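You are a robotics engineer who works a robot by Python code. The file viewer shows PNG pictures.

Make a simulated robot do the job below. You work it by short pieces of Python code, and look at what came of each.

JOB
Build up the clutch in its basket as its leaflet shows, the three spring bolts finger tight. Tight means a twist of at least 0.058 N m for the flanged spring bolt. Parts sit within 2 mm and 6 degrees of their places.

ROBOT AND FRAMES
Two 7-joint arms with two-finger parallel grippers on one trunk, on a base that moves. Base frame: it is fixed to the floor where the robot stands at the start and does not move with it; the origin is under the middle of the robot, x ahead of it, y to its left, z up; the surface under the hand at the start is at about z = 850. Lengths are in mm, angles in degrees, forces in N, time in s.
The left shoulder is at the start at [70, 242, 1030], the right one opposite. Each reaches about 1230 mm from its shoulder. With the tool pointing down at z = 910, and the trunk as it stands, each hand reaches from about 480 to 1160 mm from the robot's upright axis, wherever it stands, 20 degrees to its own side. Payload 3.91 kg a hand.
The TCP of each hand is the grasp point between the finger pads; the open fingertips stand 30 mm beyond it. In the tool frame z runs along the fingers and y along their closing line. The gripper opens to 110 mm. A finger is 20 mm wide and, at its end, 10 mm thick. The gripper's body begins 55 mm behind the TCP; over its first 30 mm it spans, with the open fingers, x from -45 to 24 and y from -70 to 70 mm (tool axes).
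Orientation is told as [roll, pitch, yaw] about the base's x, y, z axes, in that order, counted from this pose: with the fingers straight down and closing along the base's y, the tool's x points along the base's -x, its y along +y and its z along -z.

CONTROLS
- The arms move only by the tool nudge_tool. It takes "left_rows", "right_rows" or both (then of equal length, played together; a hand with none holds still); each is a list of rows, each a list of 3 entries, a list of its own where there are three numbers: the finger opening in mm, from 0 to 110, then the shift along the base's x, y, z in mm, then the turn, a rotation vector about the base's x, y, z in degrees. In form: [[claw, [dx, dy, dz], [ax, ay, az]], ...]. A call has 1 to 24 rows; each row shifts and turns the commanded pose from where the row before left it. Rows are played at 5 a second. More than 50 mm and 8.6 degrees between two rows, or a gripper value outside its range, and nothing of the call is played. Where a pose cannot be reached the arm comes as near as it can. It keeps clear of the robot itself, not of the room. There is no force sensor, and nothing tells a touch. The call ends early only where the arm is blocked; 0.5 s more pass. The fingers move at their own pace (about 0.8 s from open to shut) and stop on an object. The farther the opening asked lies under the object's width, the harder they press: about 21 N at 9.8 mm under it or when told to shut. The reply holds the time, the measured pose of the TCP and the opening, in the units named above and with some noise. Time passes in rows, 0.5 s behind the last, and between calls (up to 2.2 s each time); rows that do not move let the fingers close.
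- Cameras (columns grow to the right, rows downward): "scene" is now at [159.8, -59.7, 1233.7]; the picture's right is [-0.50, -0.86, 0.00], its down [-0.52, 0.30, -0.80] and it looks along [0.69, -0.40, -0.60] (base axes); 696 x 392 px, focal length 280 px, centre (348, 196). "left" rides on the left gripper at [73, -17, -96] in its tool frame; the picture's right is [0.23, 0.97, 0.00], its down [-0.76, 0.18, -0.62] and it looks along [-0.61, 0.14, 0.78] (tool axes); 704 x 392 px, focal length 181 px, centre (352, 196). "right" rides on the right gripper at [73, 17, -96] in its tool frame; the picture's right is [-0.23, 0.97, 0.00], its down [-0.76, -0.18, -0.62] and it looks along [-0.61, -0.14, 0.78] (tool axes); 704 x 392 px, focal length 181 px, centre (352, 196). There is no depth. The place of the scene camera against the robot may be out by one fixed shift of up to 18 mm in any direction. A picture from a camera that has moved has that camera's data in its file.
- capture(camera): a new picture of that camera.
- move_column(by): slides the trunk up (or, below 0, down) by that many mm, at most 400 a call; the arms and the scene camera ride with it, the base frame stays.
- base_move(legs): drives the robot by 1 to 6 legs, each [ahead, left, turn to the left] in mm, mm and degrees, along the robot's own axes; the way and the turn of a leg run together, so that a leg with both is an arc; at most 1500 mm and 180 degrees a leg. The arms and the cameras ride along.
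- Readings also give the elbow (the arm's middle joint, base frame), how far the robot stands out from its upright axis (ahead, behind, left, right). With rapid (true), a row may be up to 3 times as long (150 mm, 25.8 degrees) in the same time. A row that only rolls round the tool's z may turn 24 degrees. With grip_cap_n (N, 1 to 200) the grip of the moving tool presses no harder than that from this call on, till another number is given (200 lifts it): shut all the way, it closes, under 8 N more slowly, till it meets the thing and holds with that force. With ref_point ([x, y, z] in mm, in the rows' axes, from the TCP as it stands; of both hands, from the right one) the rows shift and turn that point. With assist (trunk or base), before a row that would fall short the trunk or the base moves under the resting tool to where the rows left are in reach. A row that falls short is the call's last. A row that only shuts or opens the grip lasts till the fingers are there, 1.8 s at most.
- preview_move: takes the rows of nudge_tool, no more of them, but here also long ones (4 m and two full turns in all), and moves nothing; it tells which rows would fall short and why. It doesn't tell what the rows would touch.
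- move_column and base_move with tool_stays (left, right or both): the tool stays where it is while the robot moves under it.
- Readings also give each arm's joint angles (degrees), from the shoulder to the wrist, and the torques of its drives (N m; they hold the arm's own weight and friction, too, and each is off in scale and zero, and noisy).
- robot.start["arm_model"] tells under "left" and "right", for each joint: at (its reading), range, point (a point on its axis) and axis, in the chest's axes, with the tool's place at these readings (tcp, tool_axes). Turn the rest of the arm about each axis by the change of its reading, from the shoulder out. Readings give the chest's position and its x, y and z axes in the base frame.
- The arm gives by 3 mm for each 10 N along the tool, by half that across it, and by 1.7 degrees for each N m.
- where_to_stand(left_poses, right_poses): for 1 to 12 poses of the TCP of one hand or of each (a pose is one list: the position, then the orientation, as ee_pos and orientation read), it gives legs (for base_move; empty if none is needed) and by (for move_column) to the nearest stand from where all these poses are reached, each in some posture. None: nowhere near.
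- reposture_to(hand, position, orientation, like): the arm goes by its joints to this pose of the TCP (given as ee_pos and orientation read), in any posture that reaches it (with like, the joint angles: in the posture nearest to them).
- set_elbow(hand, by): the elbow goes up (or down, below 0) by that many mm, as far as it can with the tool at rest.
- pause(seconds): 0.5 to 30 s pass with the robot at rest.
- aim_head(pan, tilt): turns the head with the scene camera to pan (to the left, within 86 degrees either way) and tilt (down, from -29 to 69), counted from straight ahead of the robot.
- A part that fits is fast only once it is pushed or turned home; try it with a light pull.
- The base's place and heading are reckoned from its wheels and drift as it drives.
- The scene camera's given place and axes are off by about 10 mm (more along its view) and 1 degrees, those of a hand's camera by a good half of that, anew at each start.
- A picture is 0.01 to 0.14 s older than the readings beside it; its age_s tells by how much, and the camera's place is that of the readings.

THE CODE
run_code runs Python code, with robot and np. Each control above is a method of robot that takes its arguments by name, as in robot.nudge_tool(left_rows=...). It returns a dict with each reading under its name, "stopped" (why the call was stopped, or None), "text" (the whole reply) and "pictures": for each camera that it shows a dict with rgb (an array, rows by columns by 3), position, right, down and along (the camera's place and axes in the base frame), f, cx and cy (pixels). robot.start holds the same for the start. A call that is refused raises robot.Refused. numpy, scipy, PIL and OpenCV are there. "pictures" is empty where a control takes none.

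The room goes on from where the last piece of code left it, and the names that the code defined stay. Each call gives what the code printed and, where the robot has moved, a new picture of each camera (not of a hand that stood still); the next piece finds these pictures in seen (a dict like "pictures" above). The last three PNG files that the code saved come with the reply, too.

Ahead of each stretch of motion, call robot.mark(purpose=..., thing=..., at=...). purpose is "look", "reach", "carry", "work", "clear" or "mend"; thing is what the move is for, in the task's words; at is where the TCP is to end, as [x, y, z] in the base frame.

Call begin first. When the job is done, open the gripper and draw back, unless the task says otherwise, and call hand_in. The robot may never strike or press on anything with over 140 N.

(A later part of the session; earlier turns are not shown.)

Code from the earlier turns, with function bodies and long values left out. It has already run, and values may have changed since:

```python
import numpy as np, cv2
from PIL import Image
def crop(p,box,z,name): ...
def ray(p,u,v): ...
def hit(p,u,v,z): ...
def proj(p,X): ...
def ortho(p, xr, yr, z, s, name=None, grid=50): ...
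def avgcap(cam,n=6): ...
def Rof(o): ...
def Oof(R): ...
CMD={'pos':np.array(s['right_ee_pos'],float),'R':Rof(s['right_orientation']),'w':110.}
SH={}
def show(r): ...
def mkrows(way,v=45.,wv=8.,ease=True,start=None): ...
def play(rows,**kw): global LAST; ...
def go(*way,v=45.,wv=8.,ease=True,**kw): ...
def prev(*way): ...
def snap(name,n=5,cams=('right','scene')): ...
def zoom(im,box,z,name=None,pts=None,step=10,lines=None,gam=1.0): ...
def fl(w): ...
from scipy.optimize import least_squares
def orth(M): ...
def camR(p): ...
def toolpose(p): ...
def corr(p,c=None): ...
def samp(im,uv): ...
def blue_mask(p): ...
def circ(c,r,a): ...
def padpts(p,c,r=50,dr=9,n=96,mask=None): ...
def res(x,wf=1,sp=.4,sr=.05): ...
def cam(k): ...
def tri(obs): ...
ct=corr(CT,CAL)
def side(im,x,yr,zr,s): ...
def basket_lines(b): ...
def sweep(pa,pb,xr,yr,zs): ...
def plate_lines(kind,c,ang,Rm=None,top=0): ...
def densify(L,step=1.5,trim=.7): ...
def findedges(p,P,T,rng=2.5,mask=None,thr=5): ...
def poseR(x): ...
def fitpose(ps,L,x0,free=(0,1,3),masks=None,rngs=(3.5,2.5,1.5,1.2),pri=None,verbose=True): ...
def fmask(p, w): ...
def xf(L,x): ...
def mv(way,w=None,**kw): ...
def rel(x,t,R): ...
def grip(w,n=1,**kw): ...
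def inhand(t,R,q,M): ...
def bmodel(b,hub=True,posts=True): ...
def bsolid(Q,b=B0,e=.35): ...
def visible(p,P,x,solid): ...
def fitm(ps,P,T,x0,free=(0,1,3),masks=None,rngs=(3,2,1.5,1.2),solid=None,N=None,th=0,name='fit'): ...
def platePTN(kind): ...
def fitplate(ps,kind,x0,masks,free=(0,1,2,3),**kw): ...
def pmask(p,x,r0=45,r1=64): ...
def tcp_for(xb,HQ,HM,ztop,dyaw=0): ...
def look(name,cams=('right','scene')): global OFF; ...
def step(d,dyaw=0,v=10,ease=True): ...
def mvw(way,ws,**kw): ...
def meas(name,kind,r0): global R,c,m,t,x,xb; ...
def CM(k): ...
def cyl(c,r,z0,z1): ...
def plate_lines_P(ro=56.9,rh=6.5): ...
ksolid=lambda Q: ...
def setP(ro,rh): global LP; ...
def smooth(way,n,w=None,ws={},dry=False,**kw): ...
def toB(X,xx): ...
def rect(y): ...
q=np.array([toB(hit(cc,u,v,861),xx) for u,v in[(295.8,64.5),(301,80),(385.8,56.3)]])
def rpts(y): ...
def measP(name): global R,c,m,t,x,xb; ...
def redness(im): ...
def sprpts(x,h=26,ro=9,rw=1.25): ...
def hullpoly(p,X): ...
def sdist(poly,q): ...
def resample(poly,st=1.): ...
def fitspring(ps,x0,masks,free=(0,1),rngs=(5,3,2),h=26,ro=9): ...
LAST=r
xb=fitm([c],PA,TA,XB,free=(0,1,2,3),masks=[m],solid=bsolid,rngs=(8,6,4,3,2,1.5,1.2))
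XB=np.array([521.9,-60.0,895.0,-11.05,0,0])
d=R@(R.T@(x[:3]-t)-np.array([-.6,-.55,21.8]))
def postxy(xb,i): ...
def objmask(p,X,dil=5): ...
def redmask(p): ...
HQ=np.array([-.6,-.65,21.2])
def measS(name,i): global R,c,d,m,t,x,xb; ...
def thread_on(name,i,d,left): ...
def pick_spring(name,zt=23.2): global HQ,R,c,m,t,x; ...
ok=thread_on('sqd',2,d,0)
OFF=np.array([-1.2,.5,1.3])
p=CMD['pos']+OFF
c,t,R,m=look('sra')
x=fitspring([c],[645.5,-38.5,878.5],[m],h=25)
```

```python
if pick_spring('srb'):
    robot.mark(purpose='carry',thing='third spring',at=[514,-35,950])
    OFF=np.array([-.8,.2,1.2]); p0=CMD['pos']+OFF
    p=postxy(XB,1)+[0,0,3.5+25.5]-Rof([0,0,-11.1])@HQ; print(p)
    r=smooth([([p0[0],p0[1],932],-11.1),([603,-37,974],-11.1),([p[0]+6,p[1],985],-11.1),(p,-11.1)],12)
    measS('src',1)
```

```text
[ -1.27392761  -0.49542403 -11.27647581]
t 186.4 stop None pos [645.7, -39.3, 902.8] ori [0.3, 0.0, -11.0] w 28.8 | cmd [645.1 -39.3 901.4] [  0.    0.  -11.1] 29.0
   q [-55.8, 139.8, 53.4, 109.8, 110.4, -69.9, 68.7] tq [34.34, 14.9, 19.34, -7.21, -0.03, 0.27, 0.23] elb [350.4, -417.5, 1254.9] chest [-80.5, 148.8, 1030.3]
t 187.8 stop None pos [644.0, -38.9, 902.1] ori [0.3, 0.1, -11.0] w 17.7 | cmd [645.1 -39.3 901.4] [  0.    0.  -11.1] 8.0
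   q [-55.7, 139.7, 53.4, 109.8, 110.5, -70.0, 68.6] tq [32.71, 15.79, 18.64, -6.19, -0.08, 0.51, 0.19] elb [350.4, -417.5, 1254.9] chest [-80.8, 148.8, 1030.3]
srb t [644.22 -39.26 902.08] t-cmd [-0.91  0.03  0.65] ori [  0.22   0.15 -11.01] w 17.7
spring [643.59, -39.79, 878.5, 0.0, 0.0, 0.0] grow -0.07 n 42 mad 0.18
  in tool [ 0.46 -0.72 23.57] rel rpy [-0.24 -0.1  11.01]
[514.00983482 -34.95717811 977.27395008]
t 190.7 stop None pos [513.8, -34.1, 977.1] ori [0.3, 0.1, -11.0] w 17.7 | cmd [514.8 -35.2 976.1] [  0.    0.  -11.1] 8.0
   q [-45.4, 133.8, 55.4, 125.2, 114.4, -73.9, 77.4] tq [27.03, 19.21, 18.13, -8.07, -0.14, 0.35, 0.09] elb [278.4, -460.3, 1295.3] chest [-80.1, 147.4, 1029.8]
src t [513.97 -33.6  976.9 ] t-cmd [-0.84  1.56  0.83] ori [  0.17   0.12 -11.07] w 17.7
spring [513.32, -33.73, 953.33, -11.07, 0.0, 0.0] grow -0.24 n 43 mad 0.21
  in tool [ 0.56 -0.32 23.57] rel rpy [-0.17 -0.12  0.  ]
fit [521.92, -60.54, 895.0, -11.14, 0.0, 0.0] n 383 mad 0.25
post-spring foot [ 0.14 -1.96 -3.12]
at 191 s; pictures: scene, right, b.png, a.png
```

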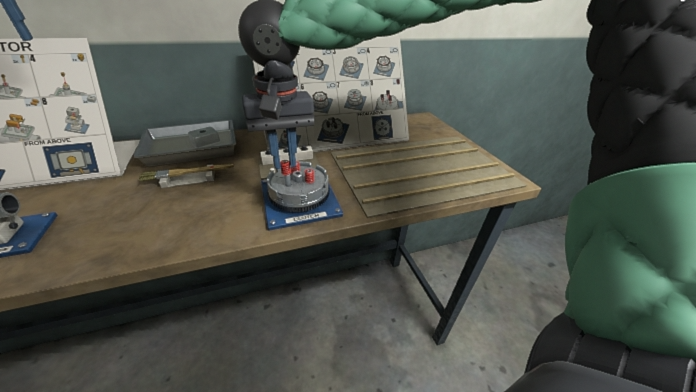

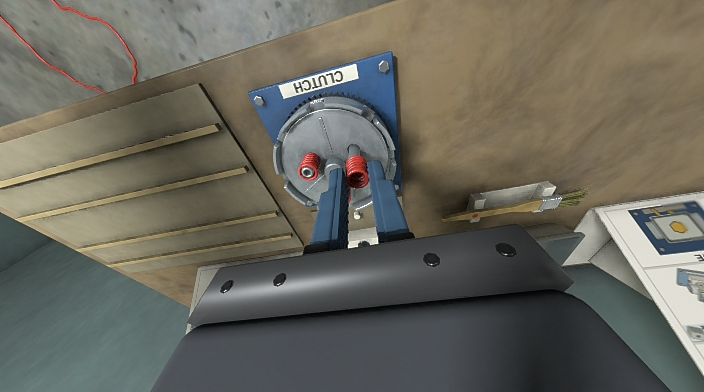

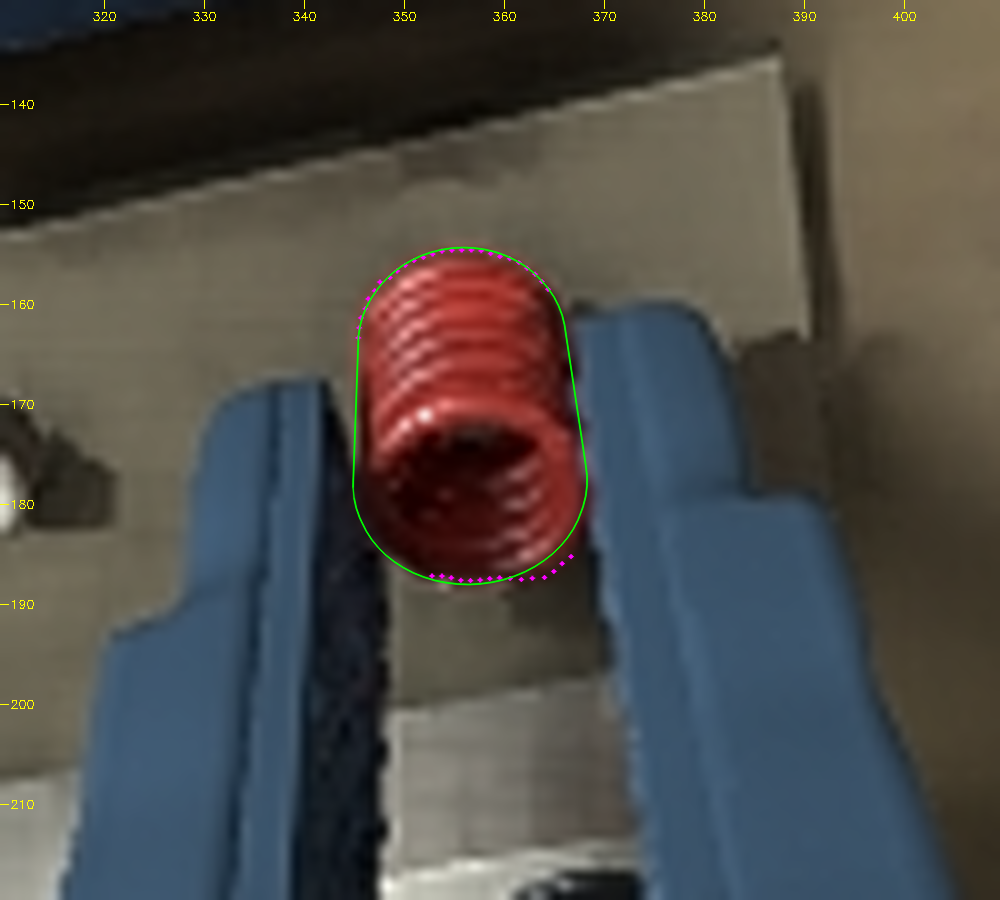

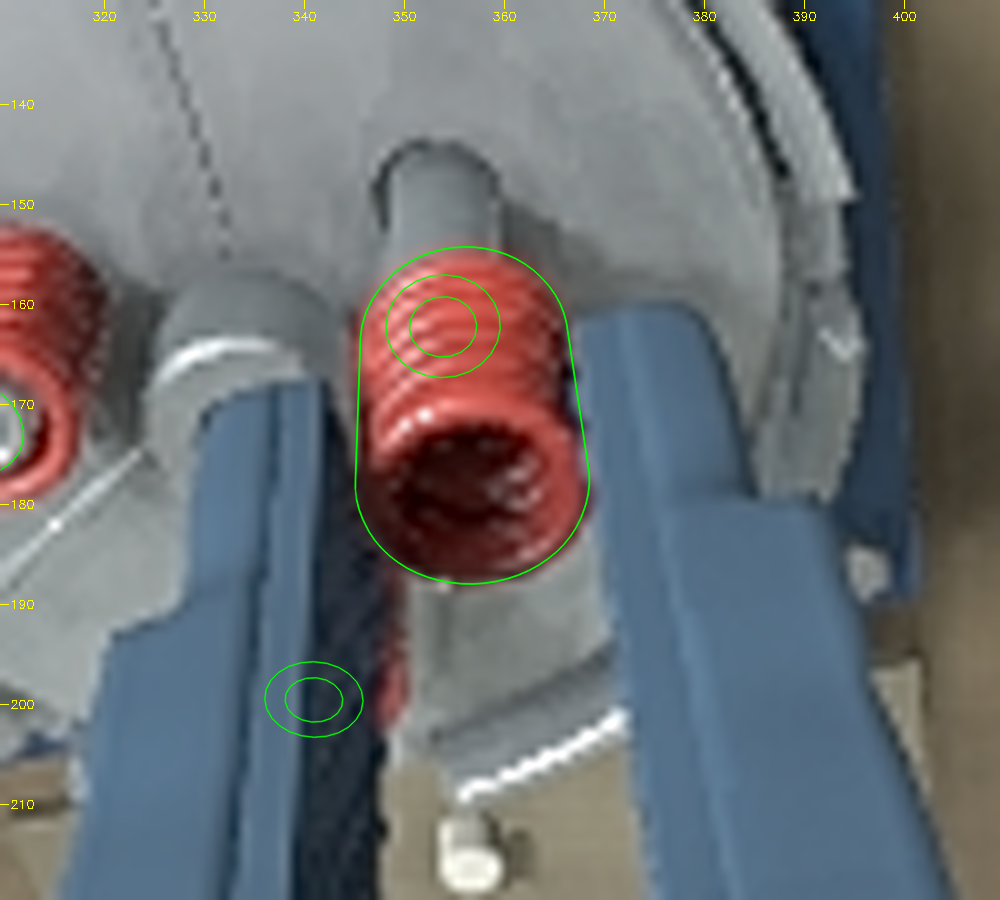

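```python
step([d[0],d[1],-.5],0); measS('srd',1)
if np.hypot(*d[:2])<1.2:
    ok=thread_on('sre',1,d*[.6,.6,1],0)
    if ok:
        step([d[0]*.5,d[1]*.5,xb[2]+54.5-t[2]],0,v=6)
        measS('srf',1)
```

```text
t 191.3 stop None pos [515.0, -35.1, 976.4] ori [0.3, 0.1, -11.0] w 17.7 | cmd [514.9 -37.1 975.6] [  0.    0.  -11.1] 8.0
   q [-45.4, 133.7, 55.3, 125.1, 114.3, -74.0, 77.2] tq [26.53, 19.38, 18.35, -8.84, -0.12, 0.24, 0.13] elb [273.5, -464.5, 1289.6] chest [-80.2, 147.4, 1029.8]
srd t [515.18 -34.73 976.65] t-cmd [0.23 2.39 1.08] ori [  0.19   0.11 -11.08] w 17.7
spring [514.59, -34.87, 953.08, -11.08, 0.0, 0.0] grow -0.27 n 43 mad 0.22
  in tool [ 0.51 -0.33 23.57] rel rpy [-0.19 -0.11  0.  ]
fit [522.09, -59.69, 895.36, -11.17, 0.0, 0.0] n 384 mad 0.24
post-spring foot [-0.89  0.01 -2.51]
t 192.5 stop None pos [515.0, -35.2, 967.6] ori [0.3, 0.1, -11.0] w 18.1 | cmd [514.4 -37.1 965.1] [  0.    0.  -11.1] 8.0
   q [-45.9, 133.7, 54.7, 125.4, 113.6, -73.2, 77.4] tq [26.92, 20.1, 18.13, -8.56, -0.01, 0.37, 0.13] elb [275.1, -465.8, 1288.6] chest [-80.2, 147.5, 1029.8]
sre t [514.92 -35.94 967.39] t-cmd [0.51 1.17 2.32] ori [  0.28   0.11 -11.14] w 18.1
spring [514.3, -36.06, 943.81, -11.14, 0.0, 0.0] grow -0.16 n 45 mad 0.24
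  in tool [ 0.55 -0.35 23.58] rel rpy [-0.28 -0.11  0.  ]
fit [521.86, -60.34, 894.94, -11.27, 0.0, 0.0] n 379 mad 0.22
post-spring foot [-0.84  0.55  6.33]
t 193.7 stop None pos [514.9, -34.7, 949.7] ori [0.3, -0.1, -11.0] w 18.1 | cmd [514.  -36.8 947.1] [  0.    0.  -11.1] 8.0
   q [-47.3, 133.7, 54.2, 126.0, 111.7, -72.0, 78.2] tq [25.1, 21.38, 16.55, -7.88, -0.11, 0.33, 0.2] elb [284.2, -463.0, 1283.1] chest [-80.3, 147.5, 1029.9]
srf t [514.4  -35.03 949.35] t-cmd [0.41 1.81 2.24] ori [  0.2    0.03 -11.06] w 18.1
spring [513.87, -35.54, 925.78, -11.06, 0.0, 0.0] grow -0.2 n 45 mad 0.17
  in tool [ 0.41 -0.69 23.57] rel rpy [-0.2  -0.03  0.  ]
fit [521.75, -59.38, 895.81, -11.09, 0.0, 0.0] n 382 mad 0.22
post-spring foot [-0.53  0.61 25.23]
at 194 s; pictures: scene, right, a.png
```

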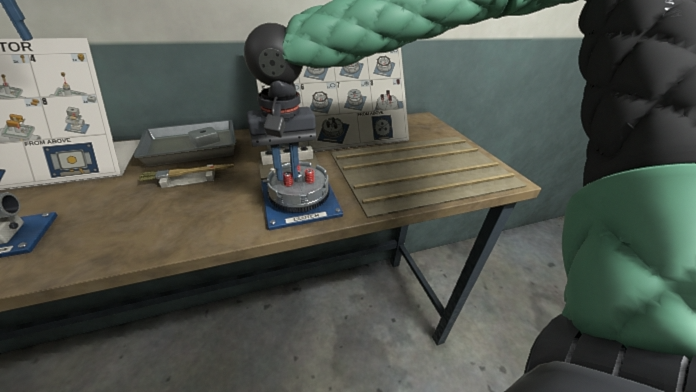

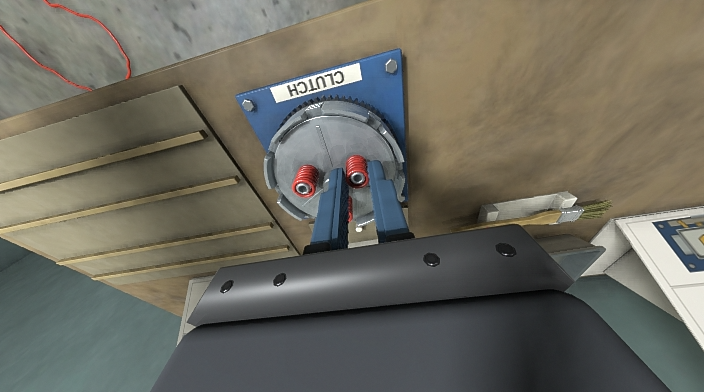

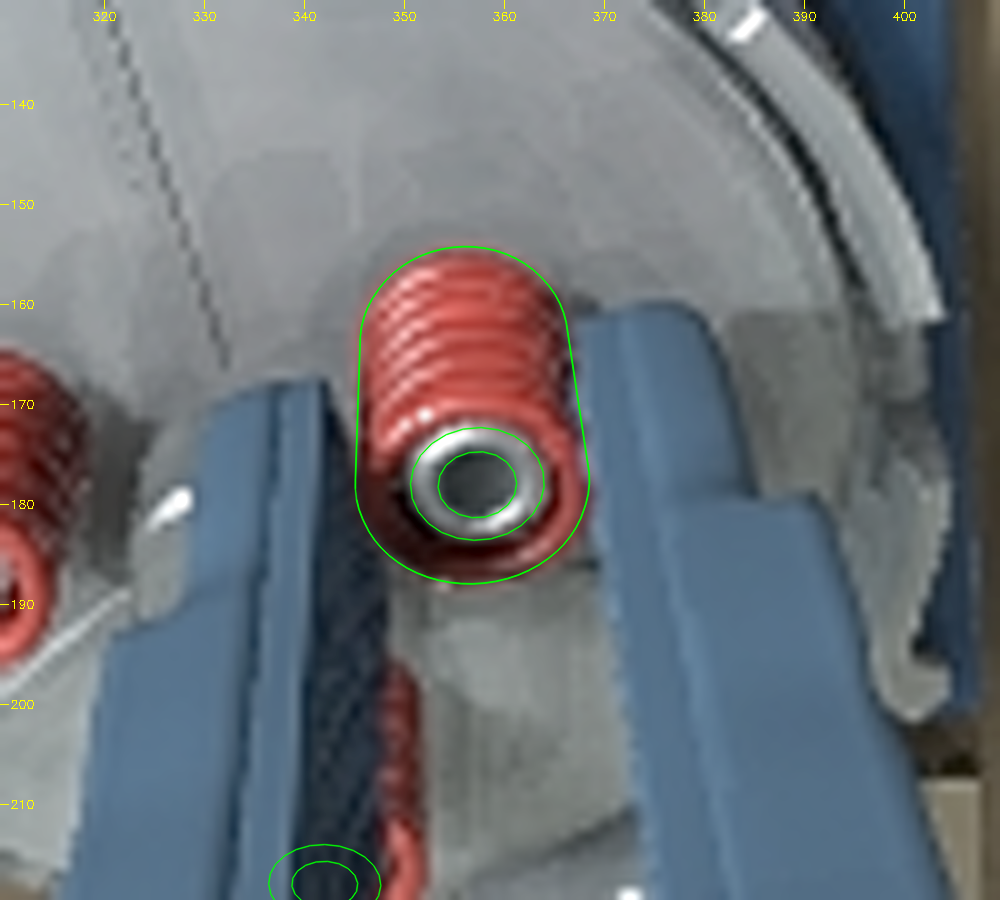

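```python
robot.mark(purpose='clear',thing='third spring',at=[520,-40,972])
r=grip(25,2); r=step([0,0,22],0,v=11)
c,t,R,m=look('srg')
zoom(c,(260,70,440,230),7,'a.png',gam=.8)
def bolt_lines(rf=10,tf=1.6,af=10,hh=7.5):
    a=np.linspace(0,2*np.pi,41); rc=af/np.sqrt(3); h=np.radians(np.arange(7)*60.)
    return [circ([0,0,0],rf,a),circ([0,0,-tf],rf,a),circ([0,0,hh],rc,h),circ([0,0,0],rc,h)]
def tile(views,pos,lines=None,z=9,hw=17,gam=.45):
    o=[]
    for v in views:
        cc=CM(v); u=proj(cc,np.array(pos[:3])+[0,0,3]).round().astype(int); u=np.clip(u,hw,[703-hw,391-hw])
        o.append(zoom(cc,(u[0]-hw,u[1]-hw,u[0]+hw,u[1]+hw),z,gam=gam,lines=None if lines is None else [proj(cc,l) for l in lines]))
    return np.hstack(o)
BO={'R':[678,-137.5,878.7,-11],'M':[687,-93.5,878.7,-11],'L':[695.7,-49.5,878.7,-11]}
VW={'R':['spd','sqa','sra','s2a'],'M':['spc','sra','srb','s2a'],'L':['sqa','sra','srb','s2a']}
Image.fromarray(np.vstack([tile(VW[k],BO[k],z=10) for k in'RML'])).save('b.png')
Image.fromarray(np.vstack([tile(VW[k],BO[k],xf(bolt_lines(),BO[k]),z=10) for k in'RML'])).save('c.png')
```

```text
t 194.7 stop None pos [515.1, -34.6, 949.3] ori [0.3, 0.0, -11.0] w 25.2 | cmd [514.  -36.8 947.1] [  0.    0.  -11.1] 25.0
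   q [-47.3, 133.7, 54.2, 126.0, 111.7, -72.0, 78.2] tq [26.94, 19.1, 18.39, -7.87, -0.05, 0.34, 0.16] elb [285.9, -467.4, 1282.3] chest [-80.2, 147.5, 1029.8]
t 195.6 stop None pos [513.9, -35.4, 971.4] ori [0.3, 0.1, -11.1] w 25.2 | cmd [514.  -36.8 969.1] [  0.    0.  -11.1] 25.0
   q [-45.7, 133.7, 54.9, 125.4, 113.8, -73.3, 77.4] tq [27.07, 20.6, 18.22, -8.89, -0.15, 0.43, 0.3] elb [277.6, -467.2, 1290.7] chest [-80.2, 147.5, 1029.8]
srg t [514.19 -34.82 970.59] t-cmd [0.2  2.01 1.48] ori [  0.24   0.11 -11.05] w 25.2
at 196 s; pictures: scene, right, a.png, b.png, c.png
```

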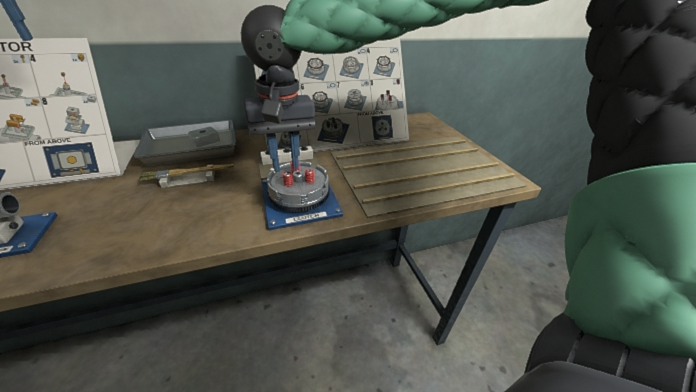

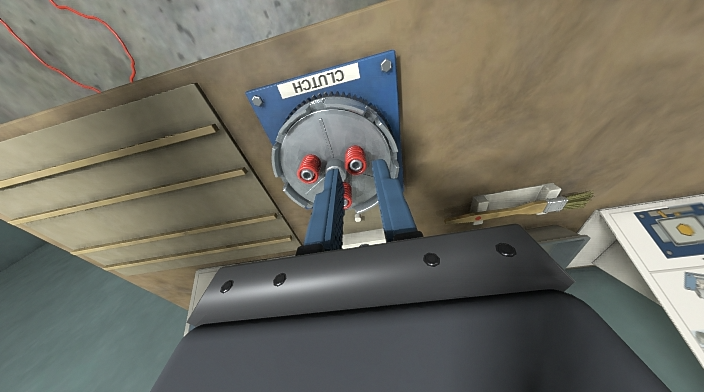

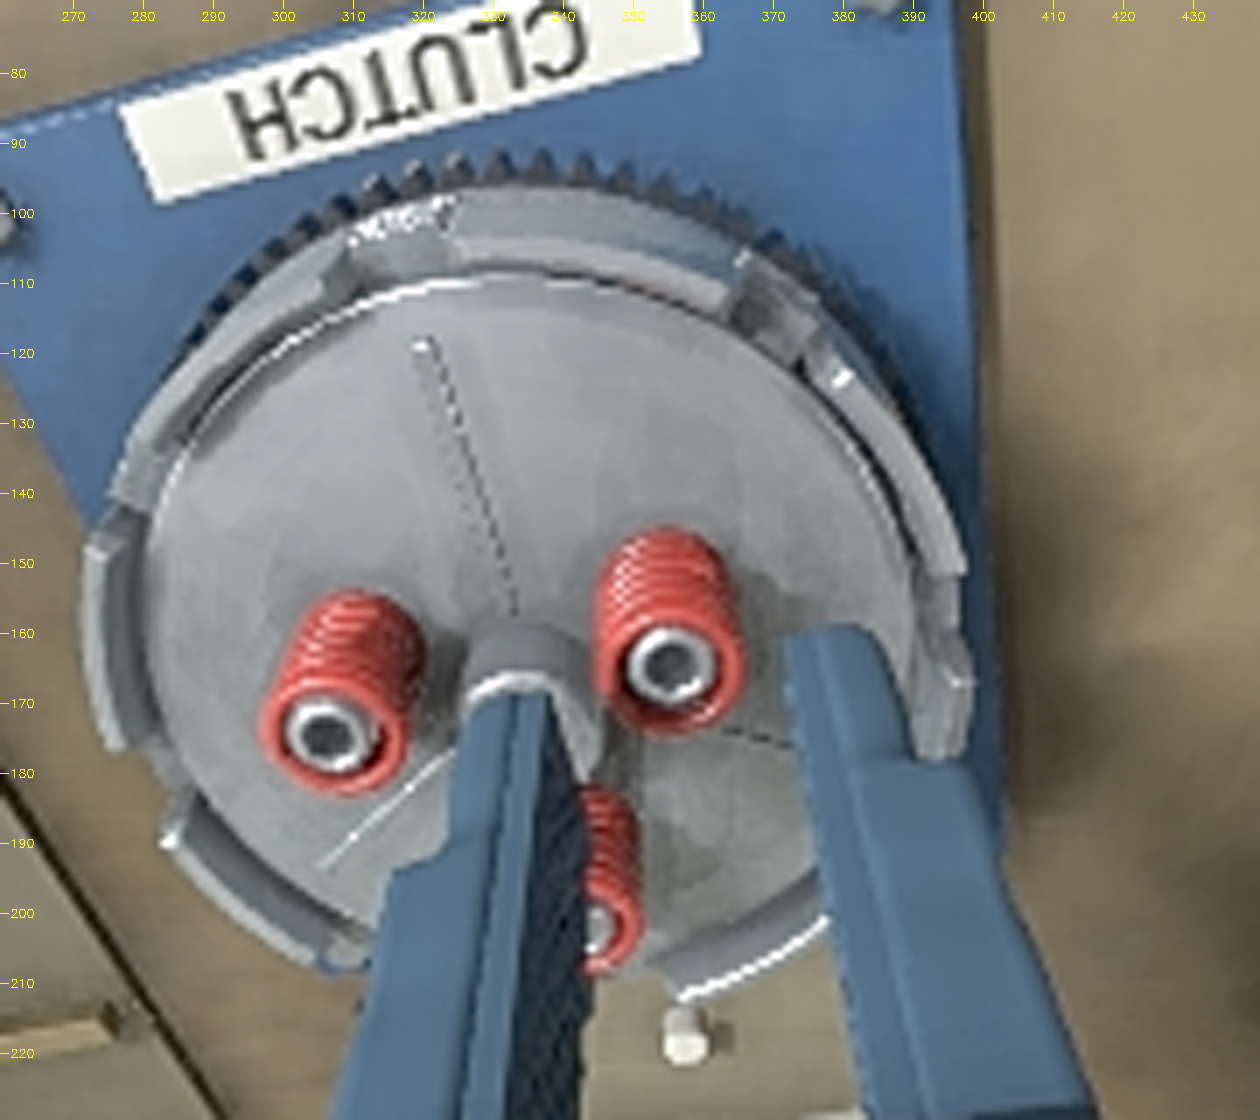

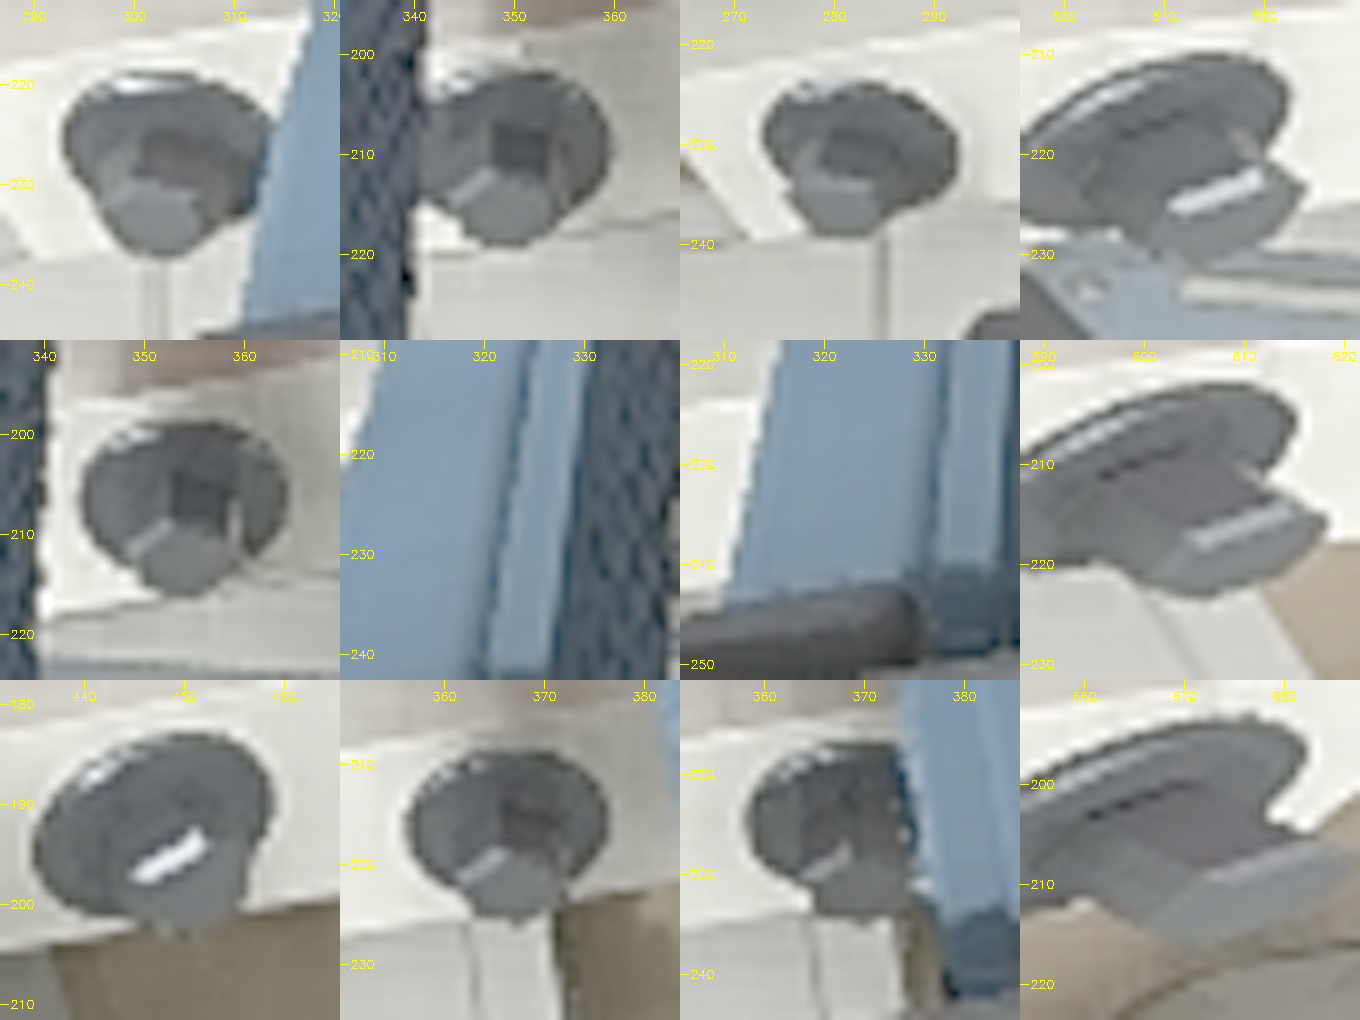

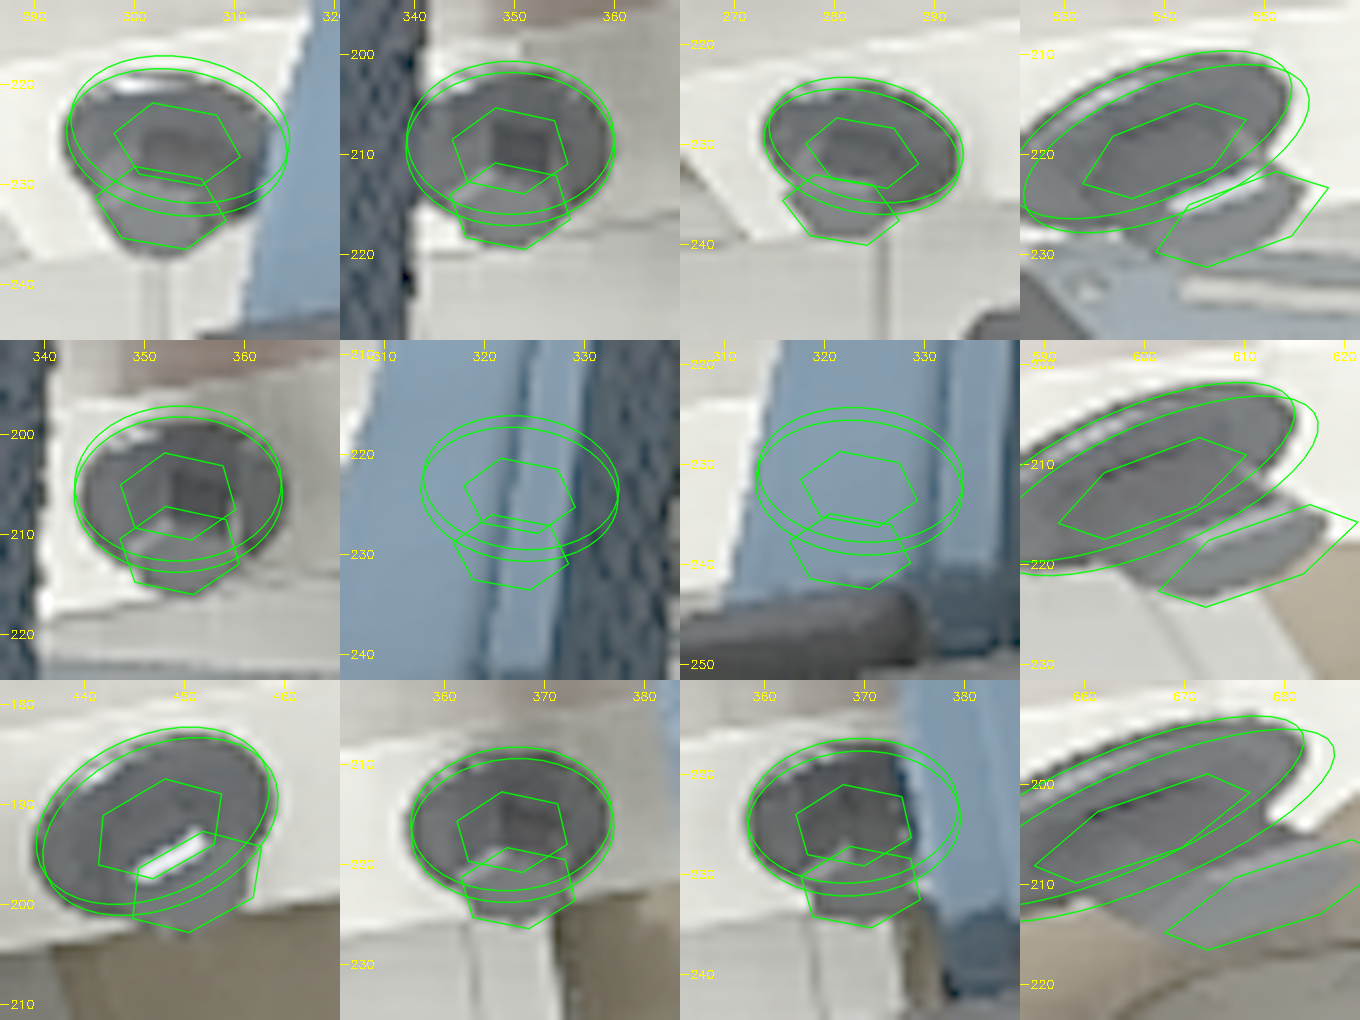

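```python
BD={'rf':9.9,'tf':1.5,'hh':6.8,'af':10}
def bparts(x,b=None):
    b=b or BD; a=np.linspace(0,2*np.pi,48,endpoint=False); h=np.radians(np.arange(6)*60.); rc=b['af']/np.sqrt(3); R_=poseR(x)
    F=np.concatenate([circ([0,0,0],b['rf']-.4,a),circ([0,0,-.4],b['rf'],a),circ([0,0,-b['tf']],b['rf'],a)])
    H=np.concatenate([circ([0,0,0],rc,h),circ([0,0,b['hh']-.7],rc,h),circ([0,0,b['hh']],rc-.7,h)])
    return F@R_.T+x[:3],H@R_.T+x[:3]
def bsd(p,x,q,b=None):
    F,H=bparts(x,b); return np.minimum(sdist(hullpoly(p,F),q),sdist(hullpoly(p,H),q))
def bedges(p,x,mk,rng,b=None,mind=18):
    F,H=bparts(x,b); pf,ph=hullpoly(p,F),hullpoly(p,H); out=[]
    for A,B_ in((pf,ph),(ph,pf)):
        Q,n=resample(A,.7); k=sdist(B_,Q)>.7; Q,n=Q[k],n[k]
        if not len(Q): continue
        ss=np.arange(-rng-1,rng+1.01,.2); S=samp(p['rgb'],Q[:,None]+ss[None,:,None]*n[:,None]).max(2)
        g=S[:,5:]-S[:,:-5]; sc=(ss[5:]+ss[:-5])/2
        for i in range(len(Q)):
            if mk is not None and mk[int(np.clip(Q[i,1]+.5,0,391)),int(np.clip(Q[i,0]+.5,0,703))]: continue
            j=(g[i]*np.exp(-.5*(sc/rng)**2)).argmax()
            if g[i,j]<mind or j<2 or j>len(sc)-3: continue
            lo,hi=max(j-4,0),j+5; w=np.clip(g[i,lo:hi]-.5*g[i,j],0,None); out.append(Q[i]+n[i]*(w*sc[lo:hi]).sum()/w.sum())
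    return np.array(out).reshape(-1,2)
def fmask2(w,e=.8):
    mk=np.zeros((392*4,704*4),np.uint8)
    for sg in(1,-1):
        for (z0,z1,th) in((0,32.3,9.7),(-60,5,15)):
            q=proj(ct,[[x_-.6,-.55+sg*(w/2+y),z] for x_ in(-10,10) for y in(0,th) for z in(z0,z1)])
            cv2.fillConvexPoly(mk,cv2.convexHull(((q+.5)*4).round().astype(np.int32)),1)
    k=int(e*8)+1; mk=cv2.dilate(mk,np.ones((k,k),np.uint8)); return cv2.resize(mk.astype(np.float32),(704,392),interpolation=cv2.INTER_AREA)>.3
def fitbolt(ps,x0,masks,free=(0,1),rngs=(3,2,1.3),name='bolt'):
    x=np.array(list(x0)+[0]*(6-len(x0)),float); free=list(free)
    for rng in rngs:
        E=[bedges(p,x,mk,rng) for p,mk in zip(ps,masks)]
        def f(y):
            z=x.copy(); z[free]=y; return np.concatenate([bsd(p,z,e) for p,e in zip(ps,E) if len(e)])
        so=least_squares(f,x[free],loss='cauchy',f_scale=.4); x[free]=so.x
    if name: print(name,x.round(2).tolist(),'n',len(so.fun),'mad',np.median(abs(so.fun)).round(2))
    fitbolt.E=E; return x
VW={'R':['spd','sqa','sra','s2a','srb','pb','pg'],'M':['spc','s2a','pb','pg','f2b'],'L':['sqa','sqb','sra','srb','s2a','pb','pg','f2b']}
for it in range(2):
    data=[]
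    for k in'RML':
        ps=[CM(v) for v in VW[k]]; mks=[fmask(p_,SH[v]['r']['right_width']) for p_,v in zip(ps,VW[k])]
        BO[k]=fitbolt(ps,BO[k],mks,free=(0,1,2))
        for p_,mk in zip(ps,mks):
            xx=fitbolt([p_],BO[k],[mk],name=None); data.append((p_,xx,fitbolt.E[0]))
    def f(y):
        b=dict(zip(('rf','tf','hh','af'),y[:4])); return np.concatenate([bsd(p_,xx+np.r_[y[4+2*i:6+2*i],0,0,0,0],e,b) for i,(p_,xx,e) in enumerate(data)])
    so=least_squares(f,np.r_[[BD[k] for k in('rf','tf','hh','af')],np.zeros(2*len(data))],loss='cauchy',f_scale=.4); print(so.x[:4].round(2)); BD.update(zip(('rf','tf','hh','af'),so.x[:4]))
def blines(p,x): return [np.vstack([hullpoly(p,X)]*2) for X in bparts(x)]
```

```text
bolt [678.67, -138.22, 878.19, -11.0, 0.0, 0.0] n 386 mad 0.4
bolt [686.97, -94.59, 878.57, -11.0, 0.0, 0.0] n 339 mad 0.41
bolt [696.32, -50.04, 878.13, -11.0, 0.0, 0.0] n 577 mad 0.41
[10.25  1.56  7.89  9.71]
bolt [678.75, -138.25, 878.22, -11.0, 0.0, 0.0] n 423 mad 0.27
bolt [687.1, -94.4, 878.41, -11.0, 0.0, 0.0] n 373 mad 0.29
bolt [696.47, -49.88, 878.05, -11.0, 0.0, 0.0] n 617 mad 0.28
[10.26  1.57  7.92  9.71]
at 196 s; pictures: none, as the robot has not moved
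```

```python
robot.mark(purpose='reach',thing='first spring bolt',at=[686.5,-94,912])
OFF=np.array([-1.0,.6,1.0])
r=smooth([([640,-80,966],-11.1),([686,-93.8,940],-11.1),([686.5,-93.8,922],-11.1)],9,ws={1:20})
c,t,R,m=look('ba'); m=fmask2(LAST['right_width'])
x=fitbolt([c],BO['M'],[m]); rel(x,t,R)
zoom(c,(325,140,390,200),14,'a.png',lines=blines(c,x),pts=fitbolt.E[0],gam=.6)
```

```text
t 197.9 stop None pos [686.9, -91.8, 923.1] ori [0.2, -0.1, -11.0] w 20.1 | cmd [687.5 -94.4 921. ] [  0.    0.  -11.1] 20.0
   q [-55.4, 137.6, 52.8, 103.8, 111.6, -72.8, 60.9] tq [35.05, 17.04, 20.84, -8.06, -0.22, 0.55, 0.23] elb [337.2, -432.7, 1251.3] chest [-80.0, 146.9, 1030.0]
ba t [686.73 -92.11 922.25] t-cmd [-0.77  2.29  1.25] ori [  0.1   -0.03 -11.06] w 20.1
bolt [688.07, -94.52, 878.41, -11.0, 0.0, 0.0] n 72 mad 0.12
  in tool [-1.75 -2.19 43.84] rel rpy [-0.1   0.03  0.06]
at 198 s; pictures: scene, right, a.png
```

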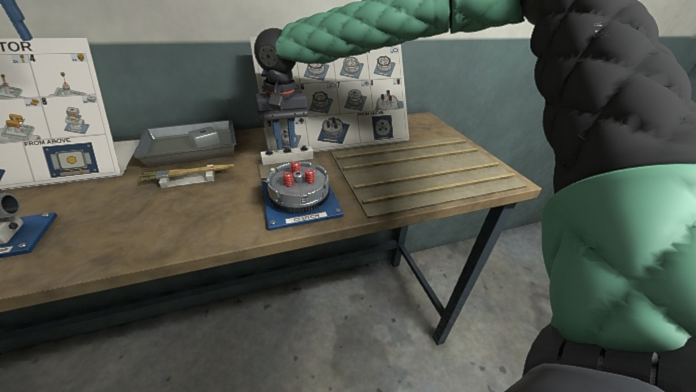

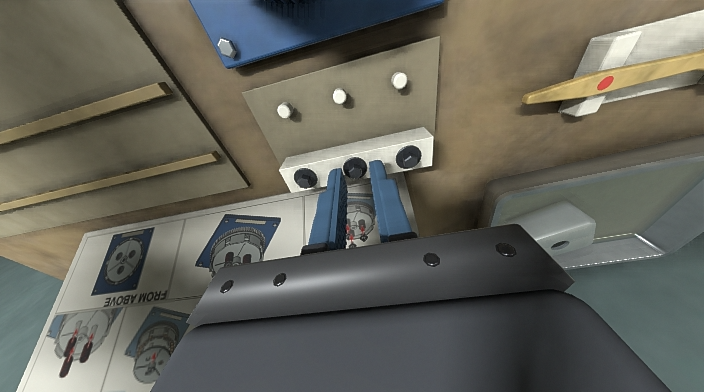

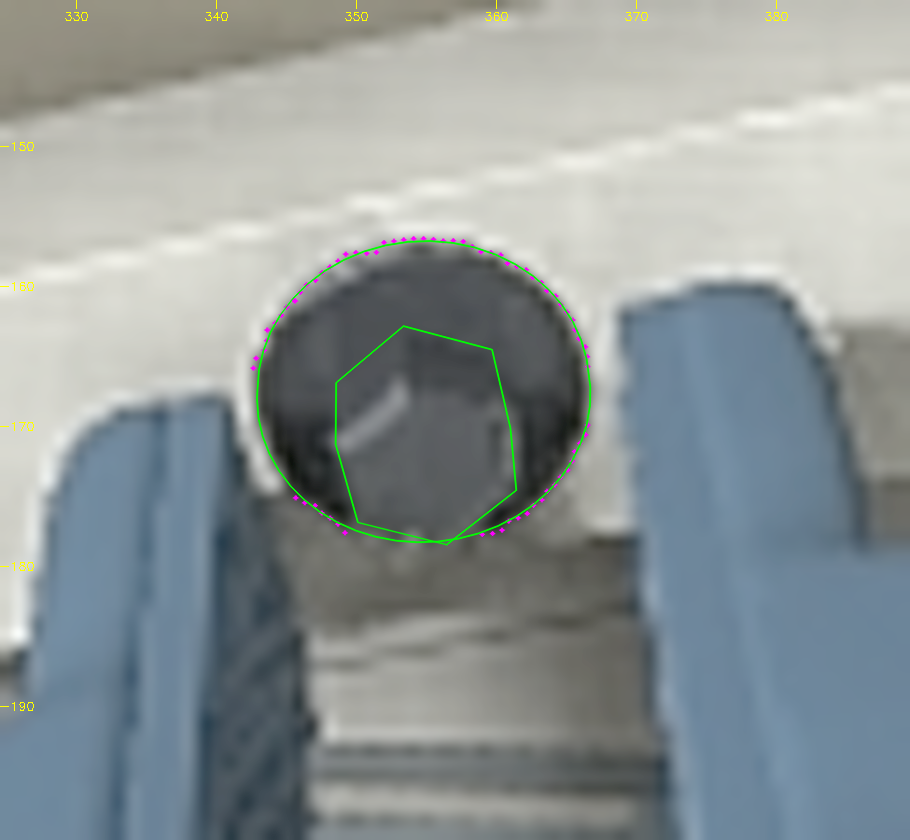

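```python
CEN=np.array([-.6,-.55])
d=R@(R.T@(x[:3]-t)-np.r_[CEN,34.0]); print(d)
CMD['w']=17.
r=step(d,0,v=4,ease=False)
c,t,R,m=look('bb'); m=fmask2(LAST['right_width'])
x=fitbolt([c],x,[m]); rel(x,t,R)
zoom(c,(325,140,390,200),14,'a.png',lines=blines(c,x),pts=fitbolt.E[0],gam=.6)
```

```text
[ 0.82326141 -1.80993731 -9.84436187]
t 199.1 stop None pos [686.9, -96.0, 912.9] ori [0.2, 0.0, -11.0] w 17.3 | cmd [688.3 -96.2 911.2] [  0.    0.  -11.1] 17.0
   q [-56.2, 137.1, 53.1, 103.8, 110.9, -72.7, 60.8] tq [34.13, 17.31, 20.51, -7.88, -0.12, 0.29, 0.12] elb [335.3, -438.7, 1243.6] chest [-79.7, 147.5, 1028.0]
bb t [687.09 -96.63 913.05] t-cmd [-1.23 -0.42  1.89] ori [  0.1   -0.02 -11.  ] w 17.3
bolt [687.71, -95.07, 878.41, -11.0, 0.0, 0.0] n 47 mad 0.12
  in tool [-0.29  1.59 34.65] rel rpy [-0.1   0.02  0.  ]
at 199 s; pictures: scene, right, a.png
```

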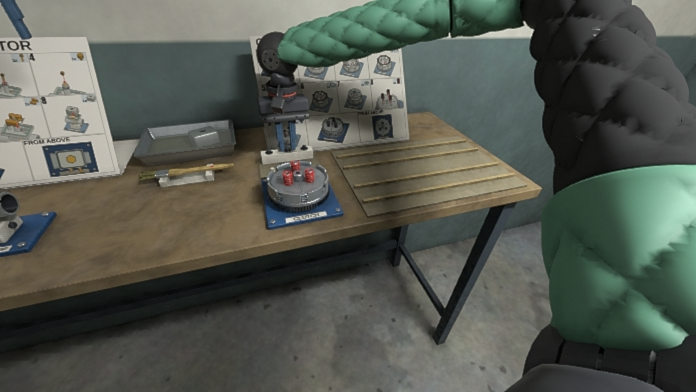

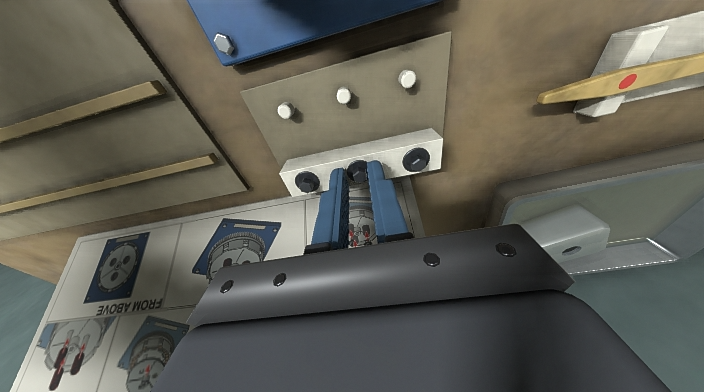

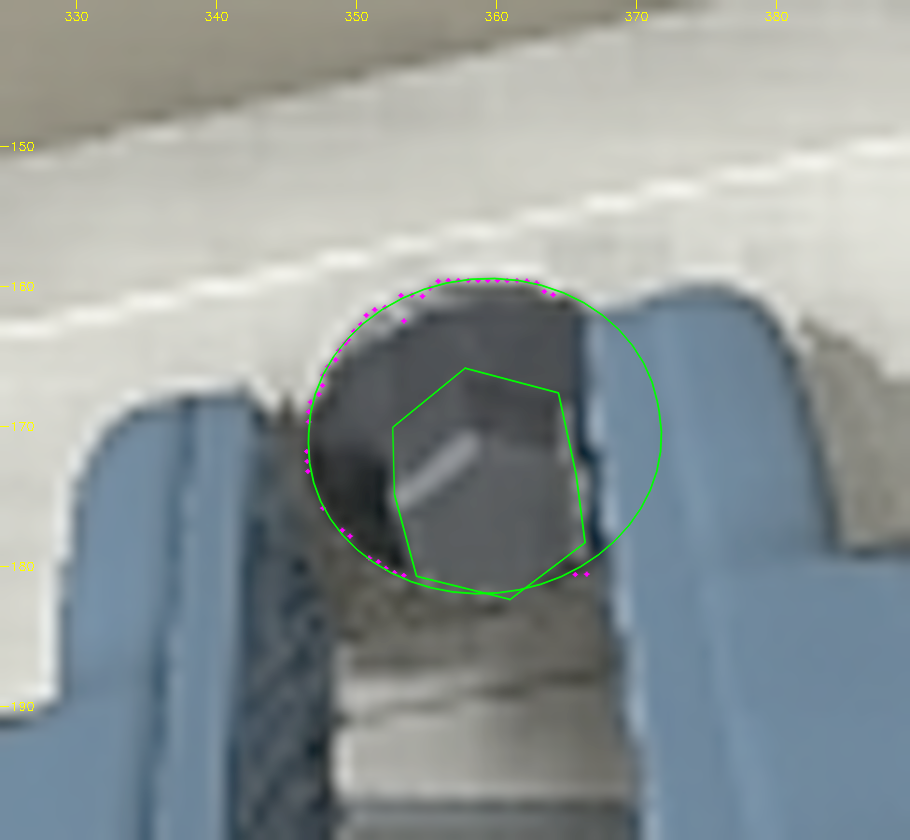

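```python
def measB(name,x0,pic='a.png'):
    global c,t,R,m,x,q
    c,t,R,m=look(name); m=fmask2(LAST['right_width'])
    x=fitbolt([c],x0,[m]); q,_=rel(x,t,R)
    zoom(c,(325,140,390,200),14,pic,lines=blines(c,x),pts=fitbolt.E[0],gam=.6)
d=R@(R.T@(x[:3]-t)-np.r_[CEN,34.0]); print(d)
r=step(d*[.8,.8,1],0)
measB('bc',x)
if abs(q[1]-CEN[1])<1 and abs(q[0]-CEN[0])<1.2:
    r=grip(0,4); measB('bd',x,'b.png')
```

```text
[ 0.10381437  2.15793684 -0.64244159]
t 199.7 stop None pos [687.0, -93.6, 912.5] ori [0.2, 0.0, -11.0] w 17.3 | cmd [688.4 -94.5 910.5] [  0.    0.  -11.1] 17.0
   q [-56.2, 137.3, 53.1, 103.8, 110.9, -72.6, 61.0] tq [33.51, 17.06, 21.12, -8.47, -0.04, 0.44, 0.27] elb [340.4, -440.6, 1243.9] chest [-79.6, 147.5, 1028.0]
bc t [687.14 -93.55 912.45] t-cmd [-1.26  0.94  1.94] ori [  0.09  -0.03 -11.01] w 17.3
bolt [688.04, -94.01, 878.41, -11.0, 0.0, 0.0] n 43 mad 0.15
  in tool [-0.95 -0.33 34.05] rel rpy [-0.09  0.03  0.01]
t 201.1 stop None pos [687.2, -93.4, 912.8] ori [0.2, 0.0, -11.0] w 10.4 | cmd [688.4 -94.5 910.5] [  0.    0.  -11.1] 0.0
   q [-56.2, 137.3, 53.1, 103.7, 111.0, -72.7, 61.0] tq [33.44, 16.37, 21.09, -7.68, -0.02, 0.43, 0.22] elb [340.4, -440.6, 1243.9] chest [-79.6, 147.5, 1028.0]
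bd t [687.35 -93.36 912.76] t-cmd [-1.06  1.12  2.25] ori [  0.11   0.03 -11.01] w 10.4
bolt [687.96, -93.82, 878.41, -11.0, 0.0, 0.0] n 18 mad 0.07
  in tool [-0.7  -0.39 34.36] rel rpy [-0.11 -0.03  0.01]
at 201 s; pictures: scene, right, a.png, b.png
```

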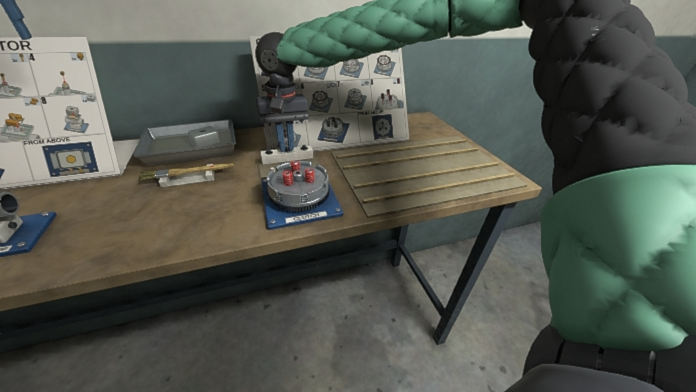

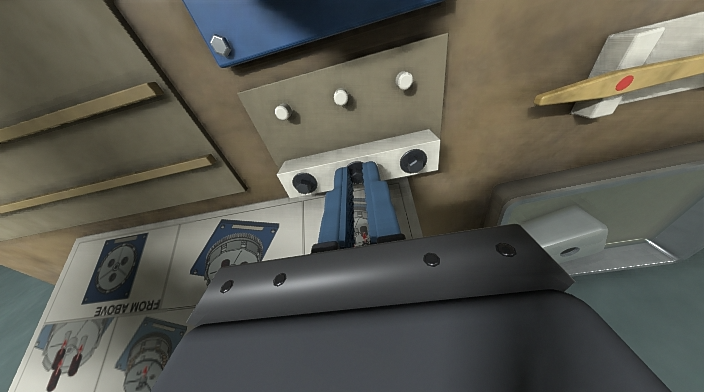

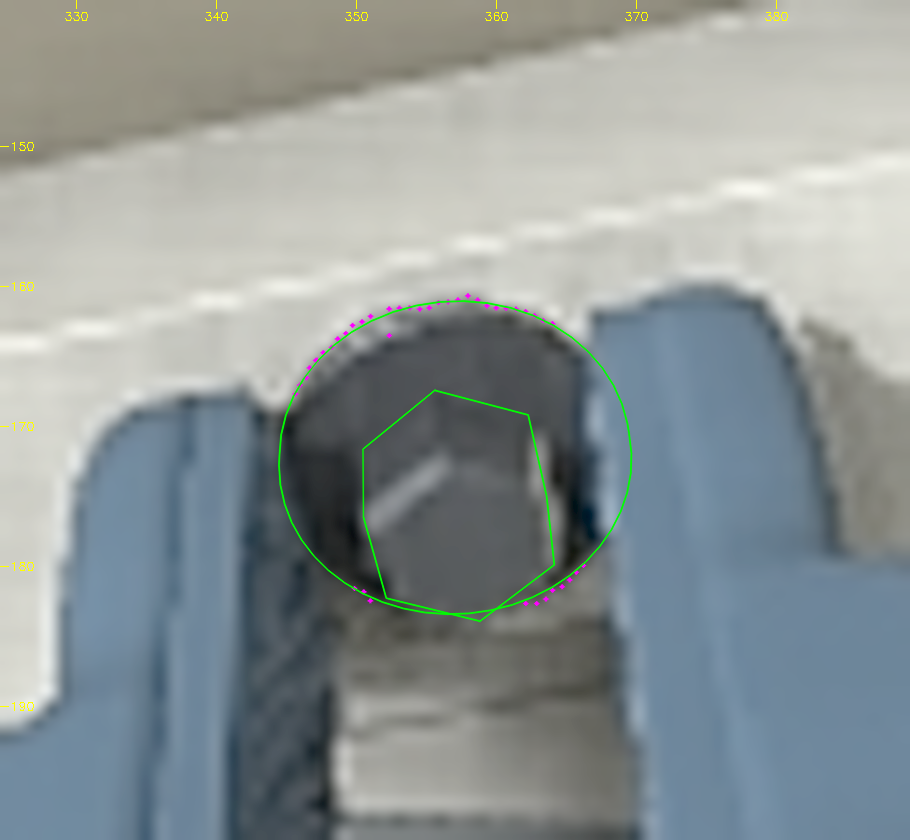

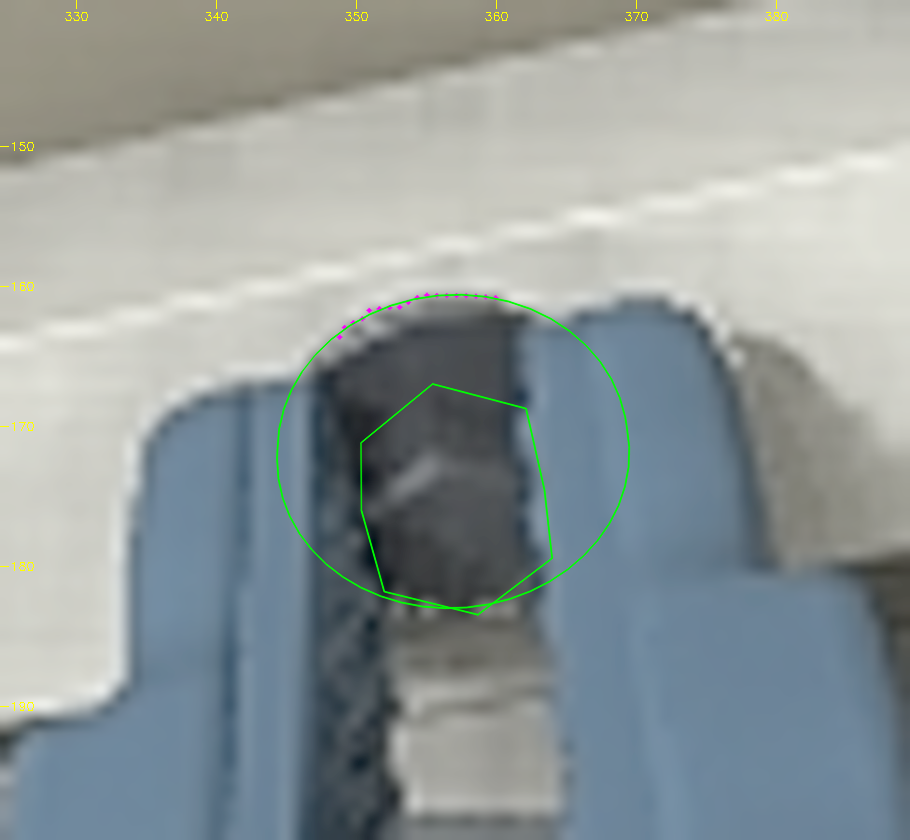

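```python
HQ=np.array([-.8,-.5,34.2])
robot.mark(purpose='carry',thing='first spring bolt',at=[547,-64.5,975])
OFF=np.array([-1.1,1.0,2.0]); p0=CMD['pos']+OFF
r=smooth([([p0[0],p0[1],942],-11.1),([660,-87,975],-11.1),([610,-76,988],-11.1)],10)
c,t,R,m=look('be'); m=fmask2(LAST['right_width'])
x=fitbolt([c],inhand(t,R,HQ,np.eye(3)),[m],rngs=(2,1.3)); rel(x,t,R)
zoom(c,(325,130,390,225),11,'a.png',lines=blines(c,inhand(t,R,HQ,np.eye(3))),gam=.6)
sc=avgcap('scene',12); u=proj(sc,t-[0,0,40]).astype(int); print(u)
zoom(sc,(u[0]-25,u[1]-25,u[0]+25,u[1]+25),18,'b.png',gam=.7)
```

```text
t 203.5 stop None pos [611.2, -76.5, 987.9] ori [0.2, 0.0, -11.0] w 10.4 | cmd [611.1 -77.  986. ] [  0.    0.  -11.1] 0.0
   q [-48.1, 134.4, 54.5, 112.7, 114.6, -76.7, 66.3] tq [29.28, 19.6, 19.79, -8.32, -0.09, 0.28, 0.09] elb [289.3, -461.5, 1279.5] chest [-80.3, 146.5, 1028.7]
be t [610.59 -76.28 987.85] t-cmd [-0.51  0.72  1.85] ori [  0.14   0.05 -10.98] w 10.4
bolt [611.02, -76.61, 953.64, -10.98, 0.0, 0.0] n 18 mad 0.11
  in tool [-0.52 -0.32 34.2 ] rel rpy [-0.14 -0.05  0.  ]
[289 149]
at 204 s; pictures: scene, right, a.png, b.png
```

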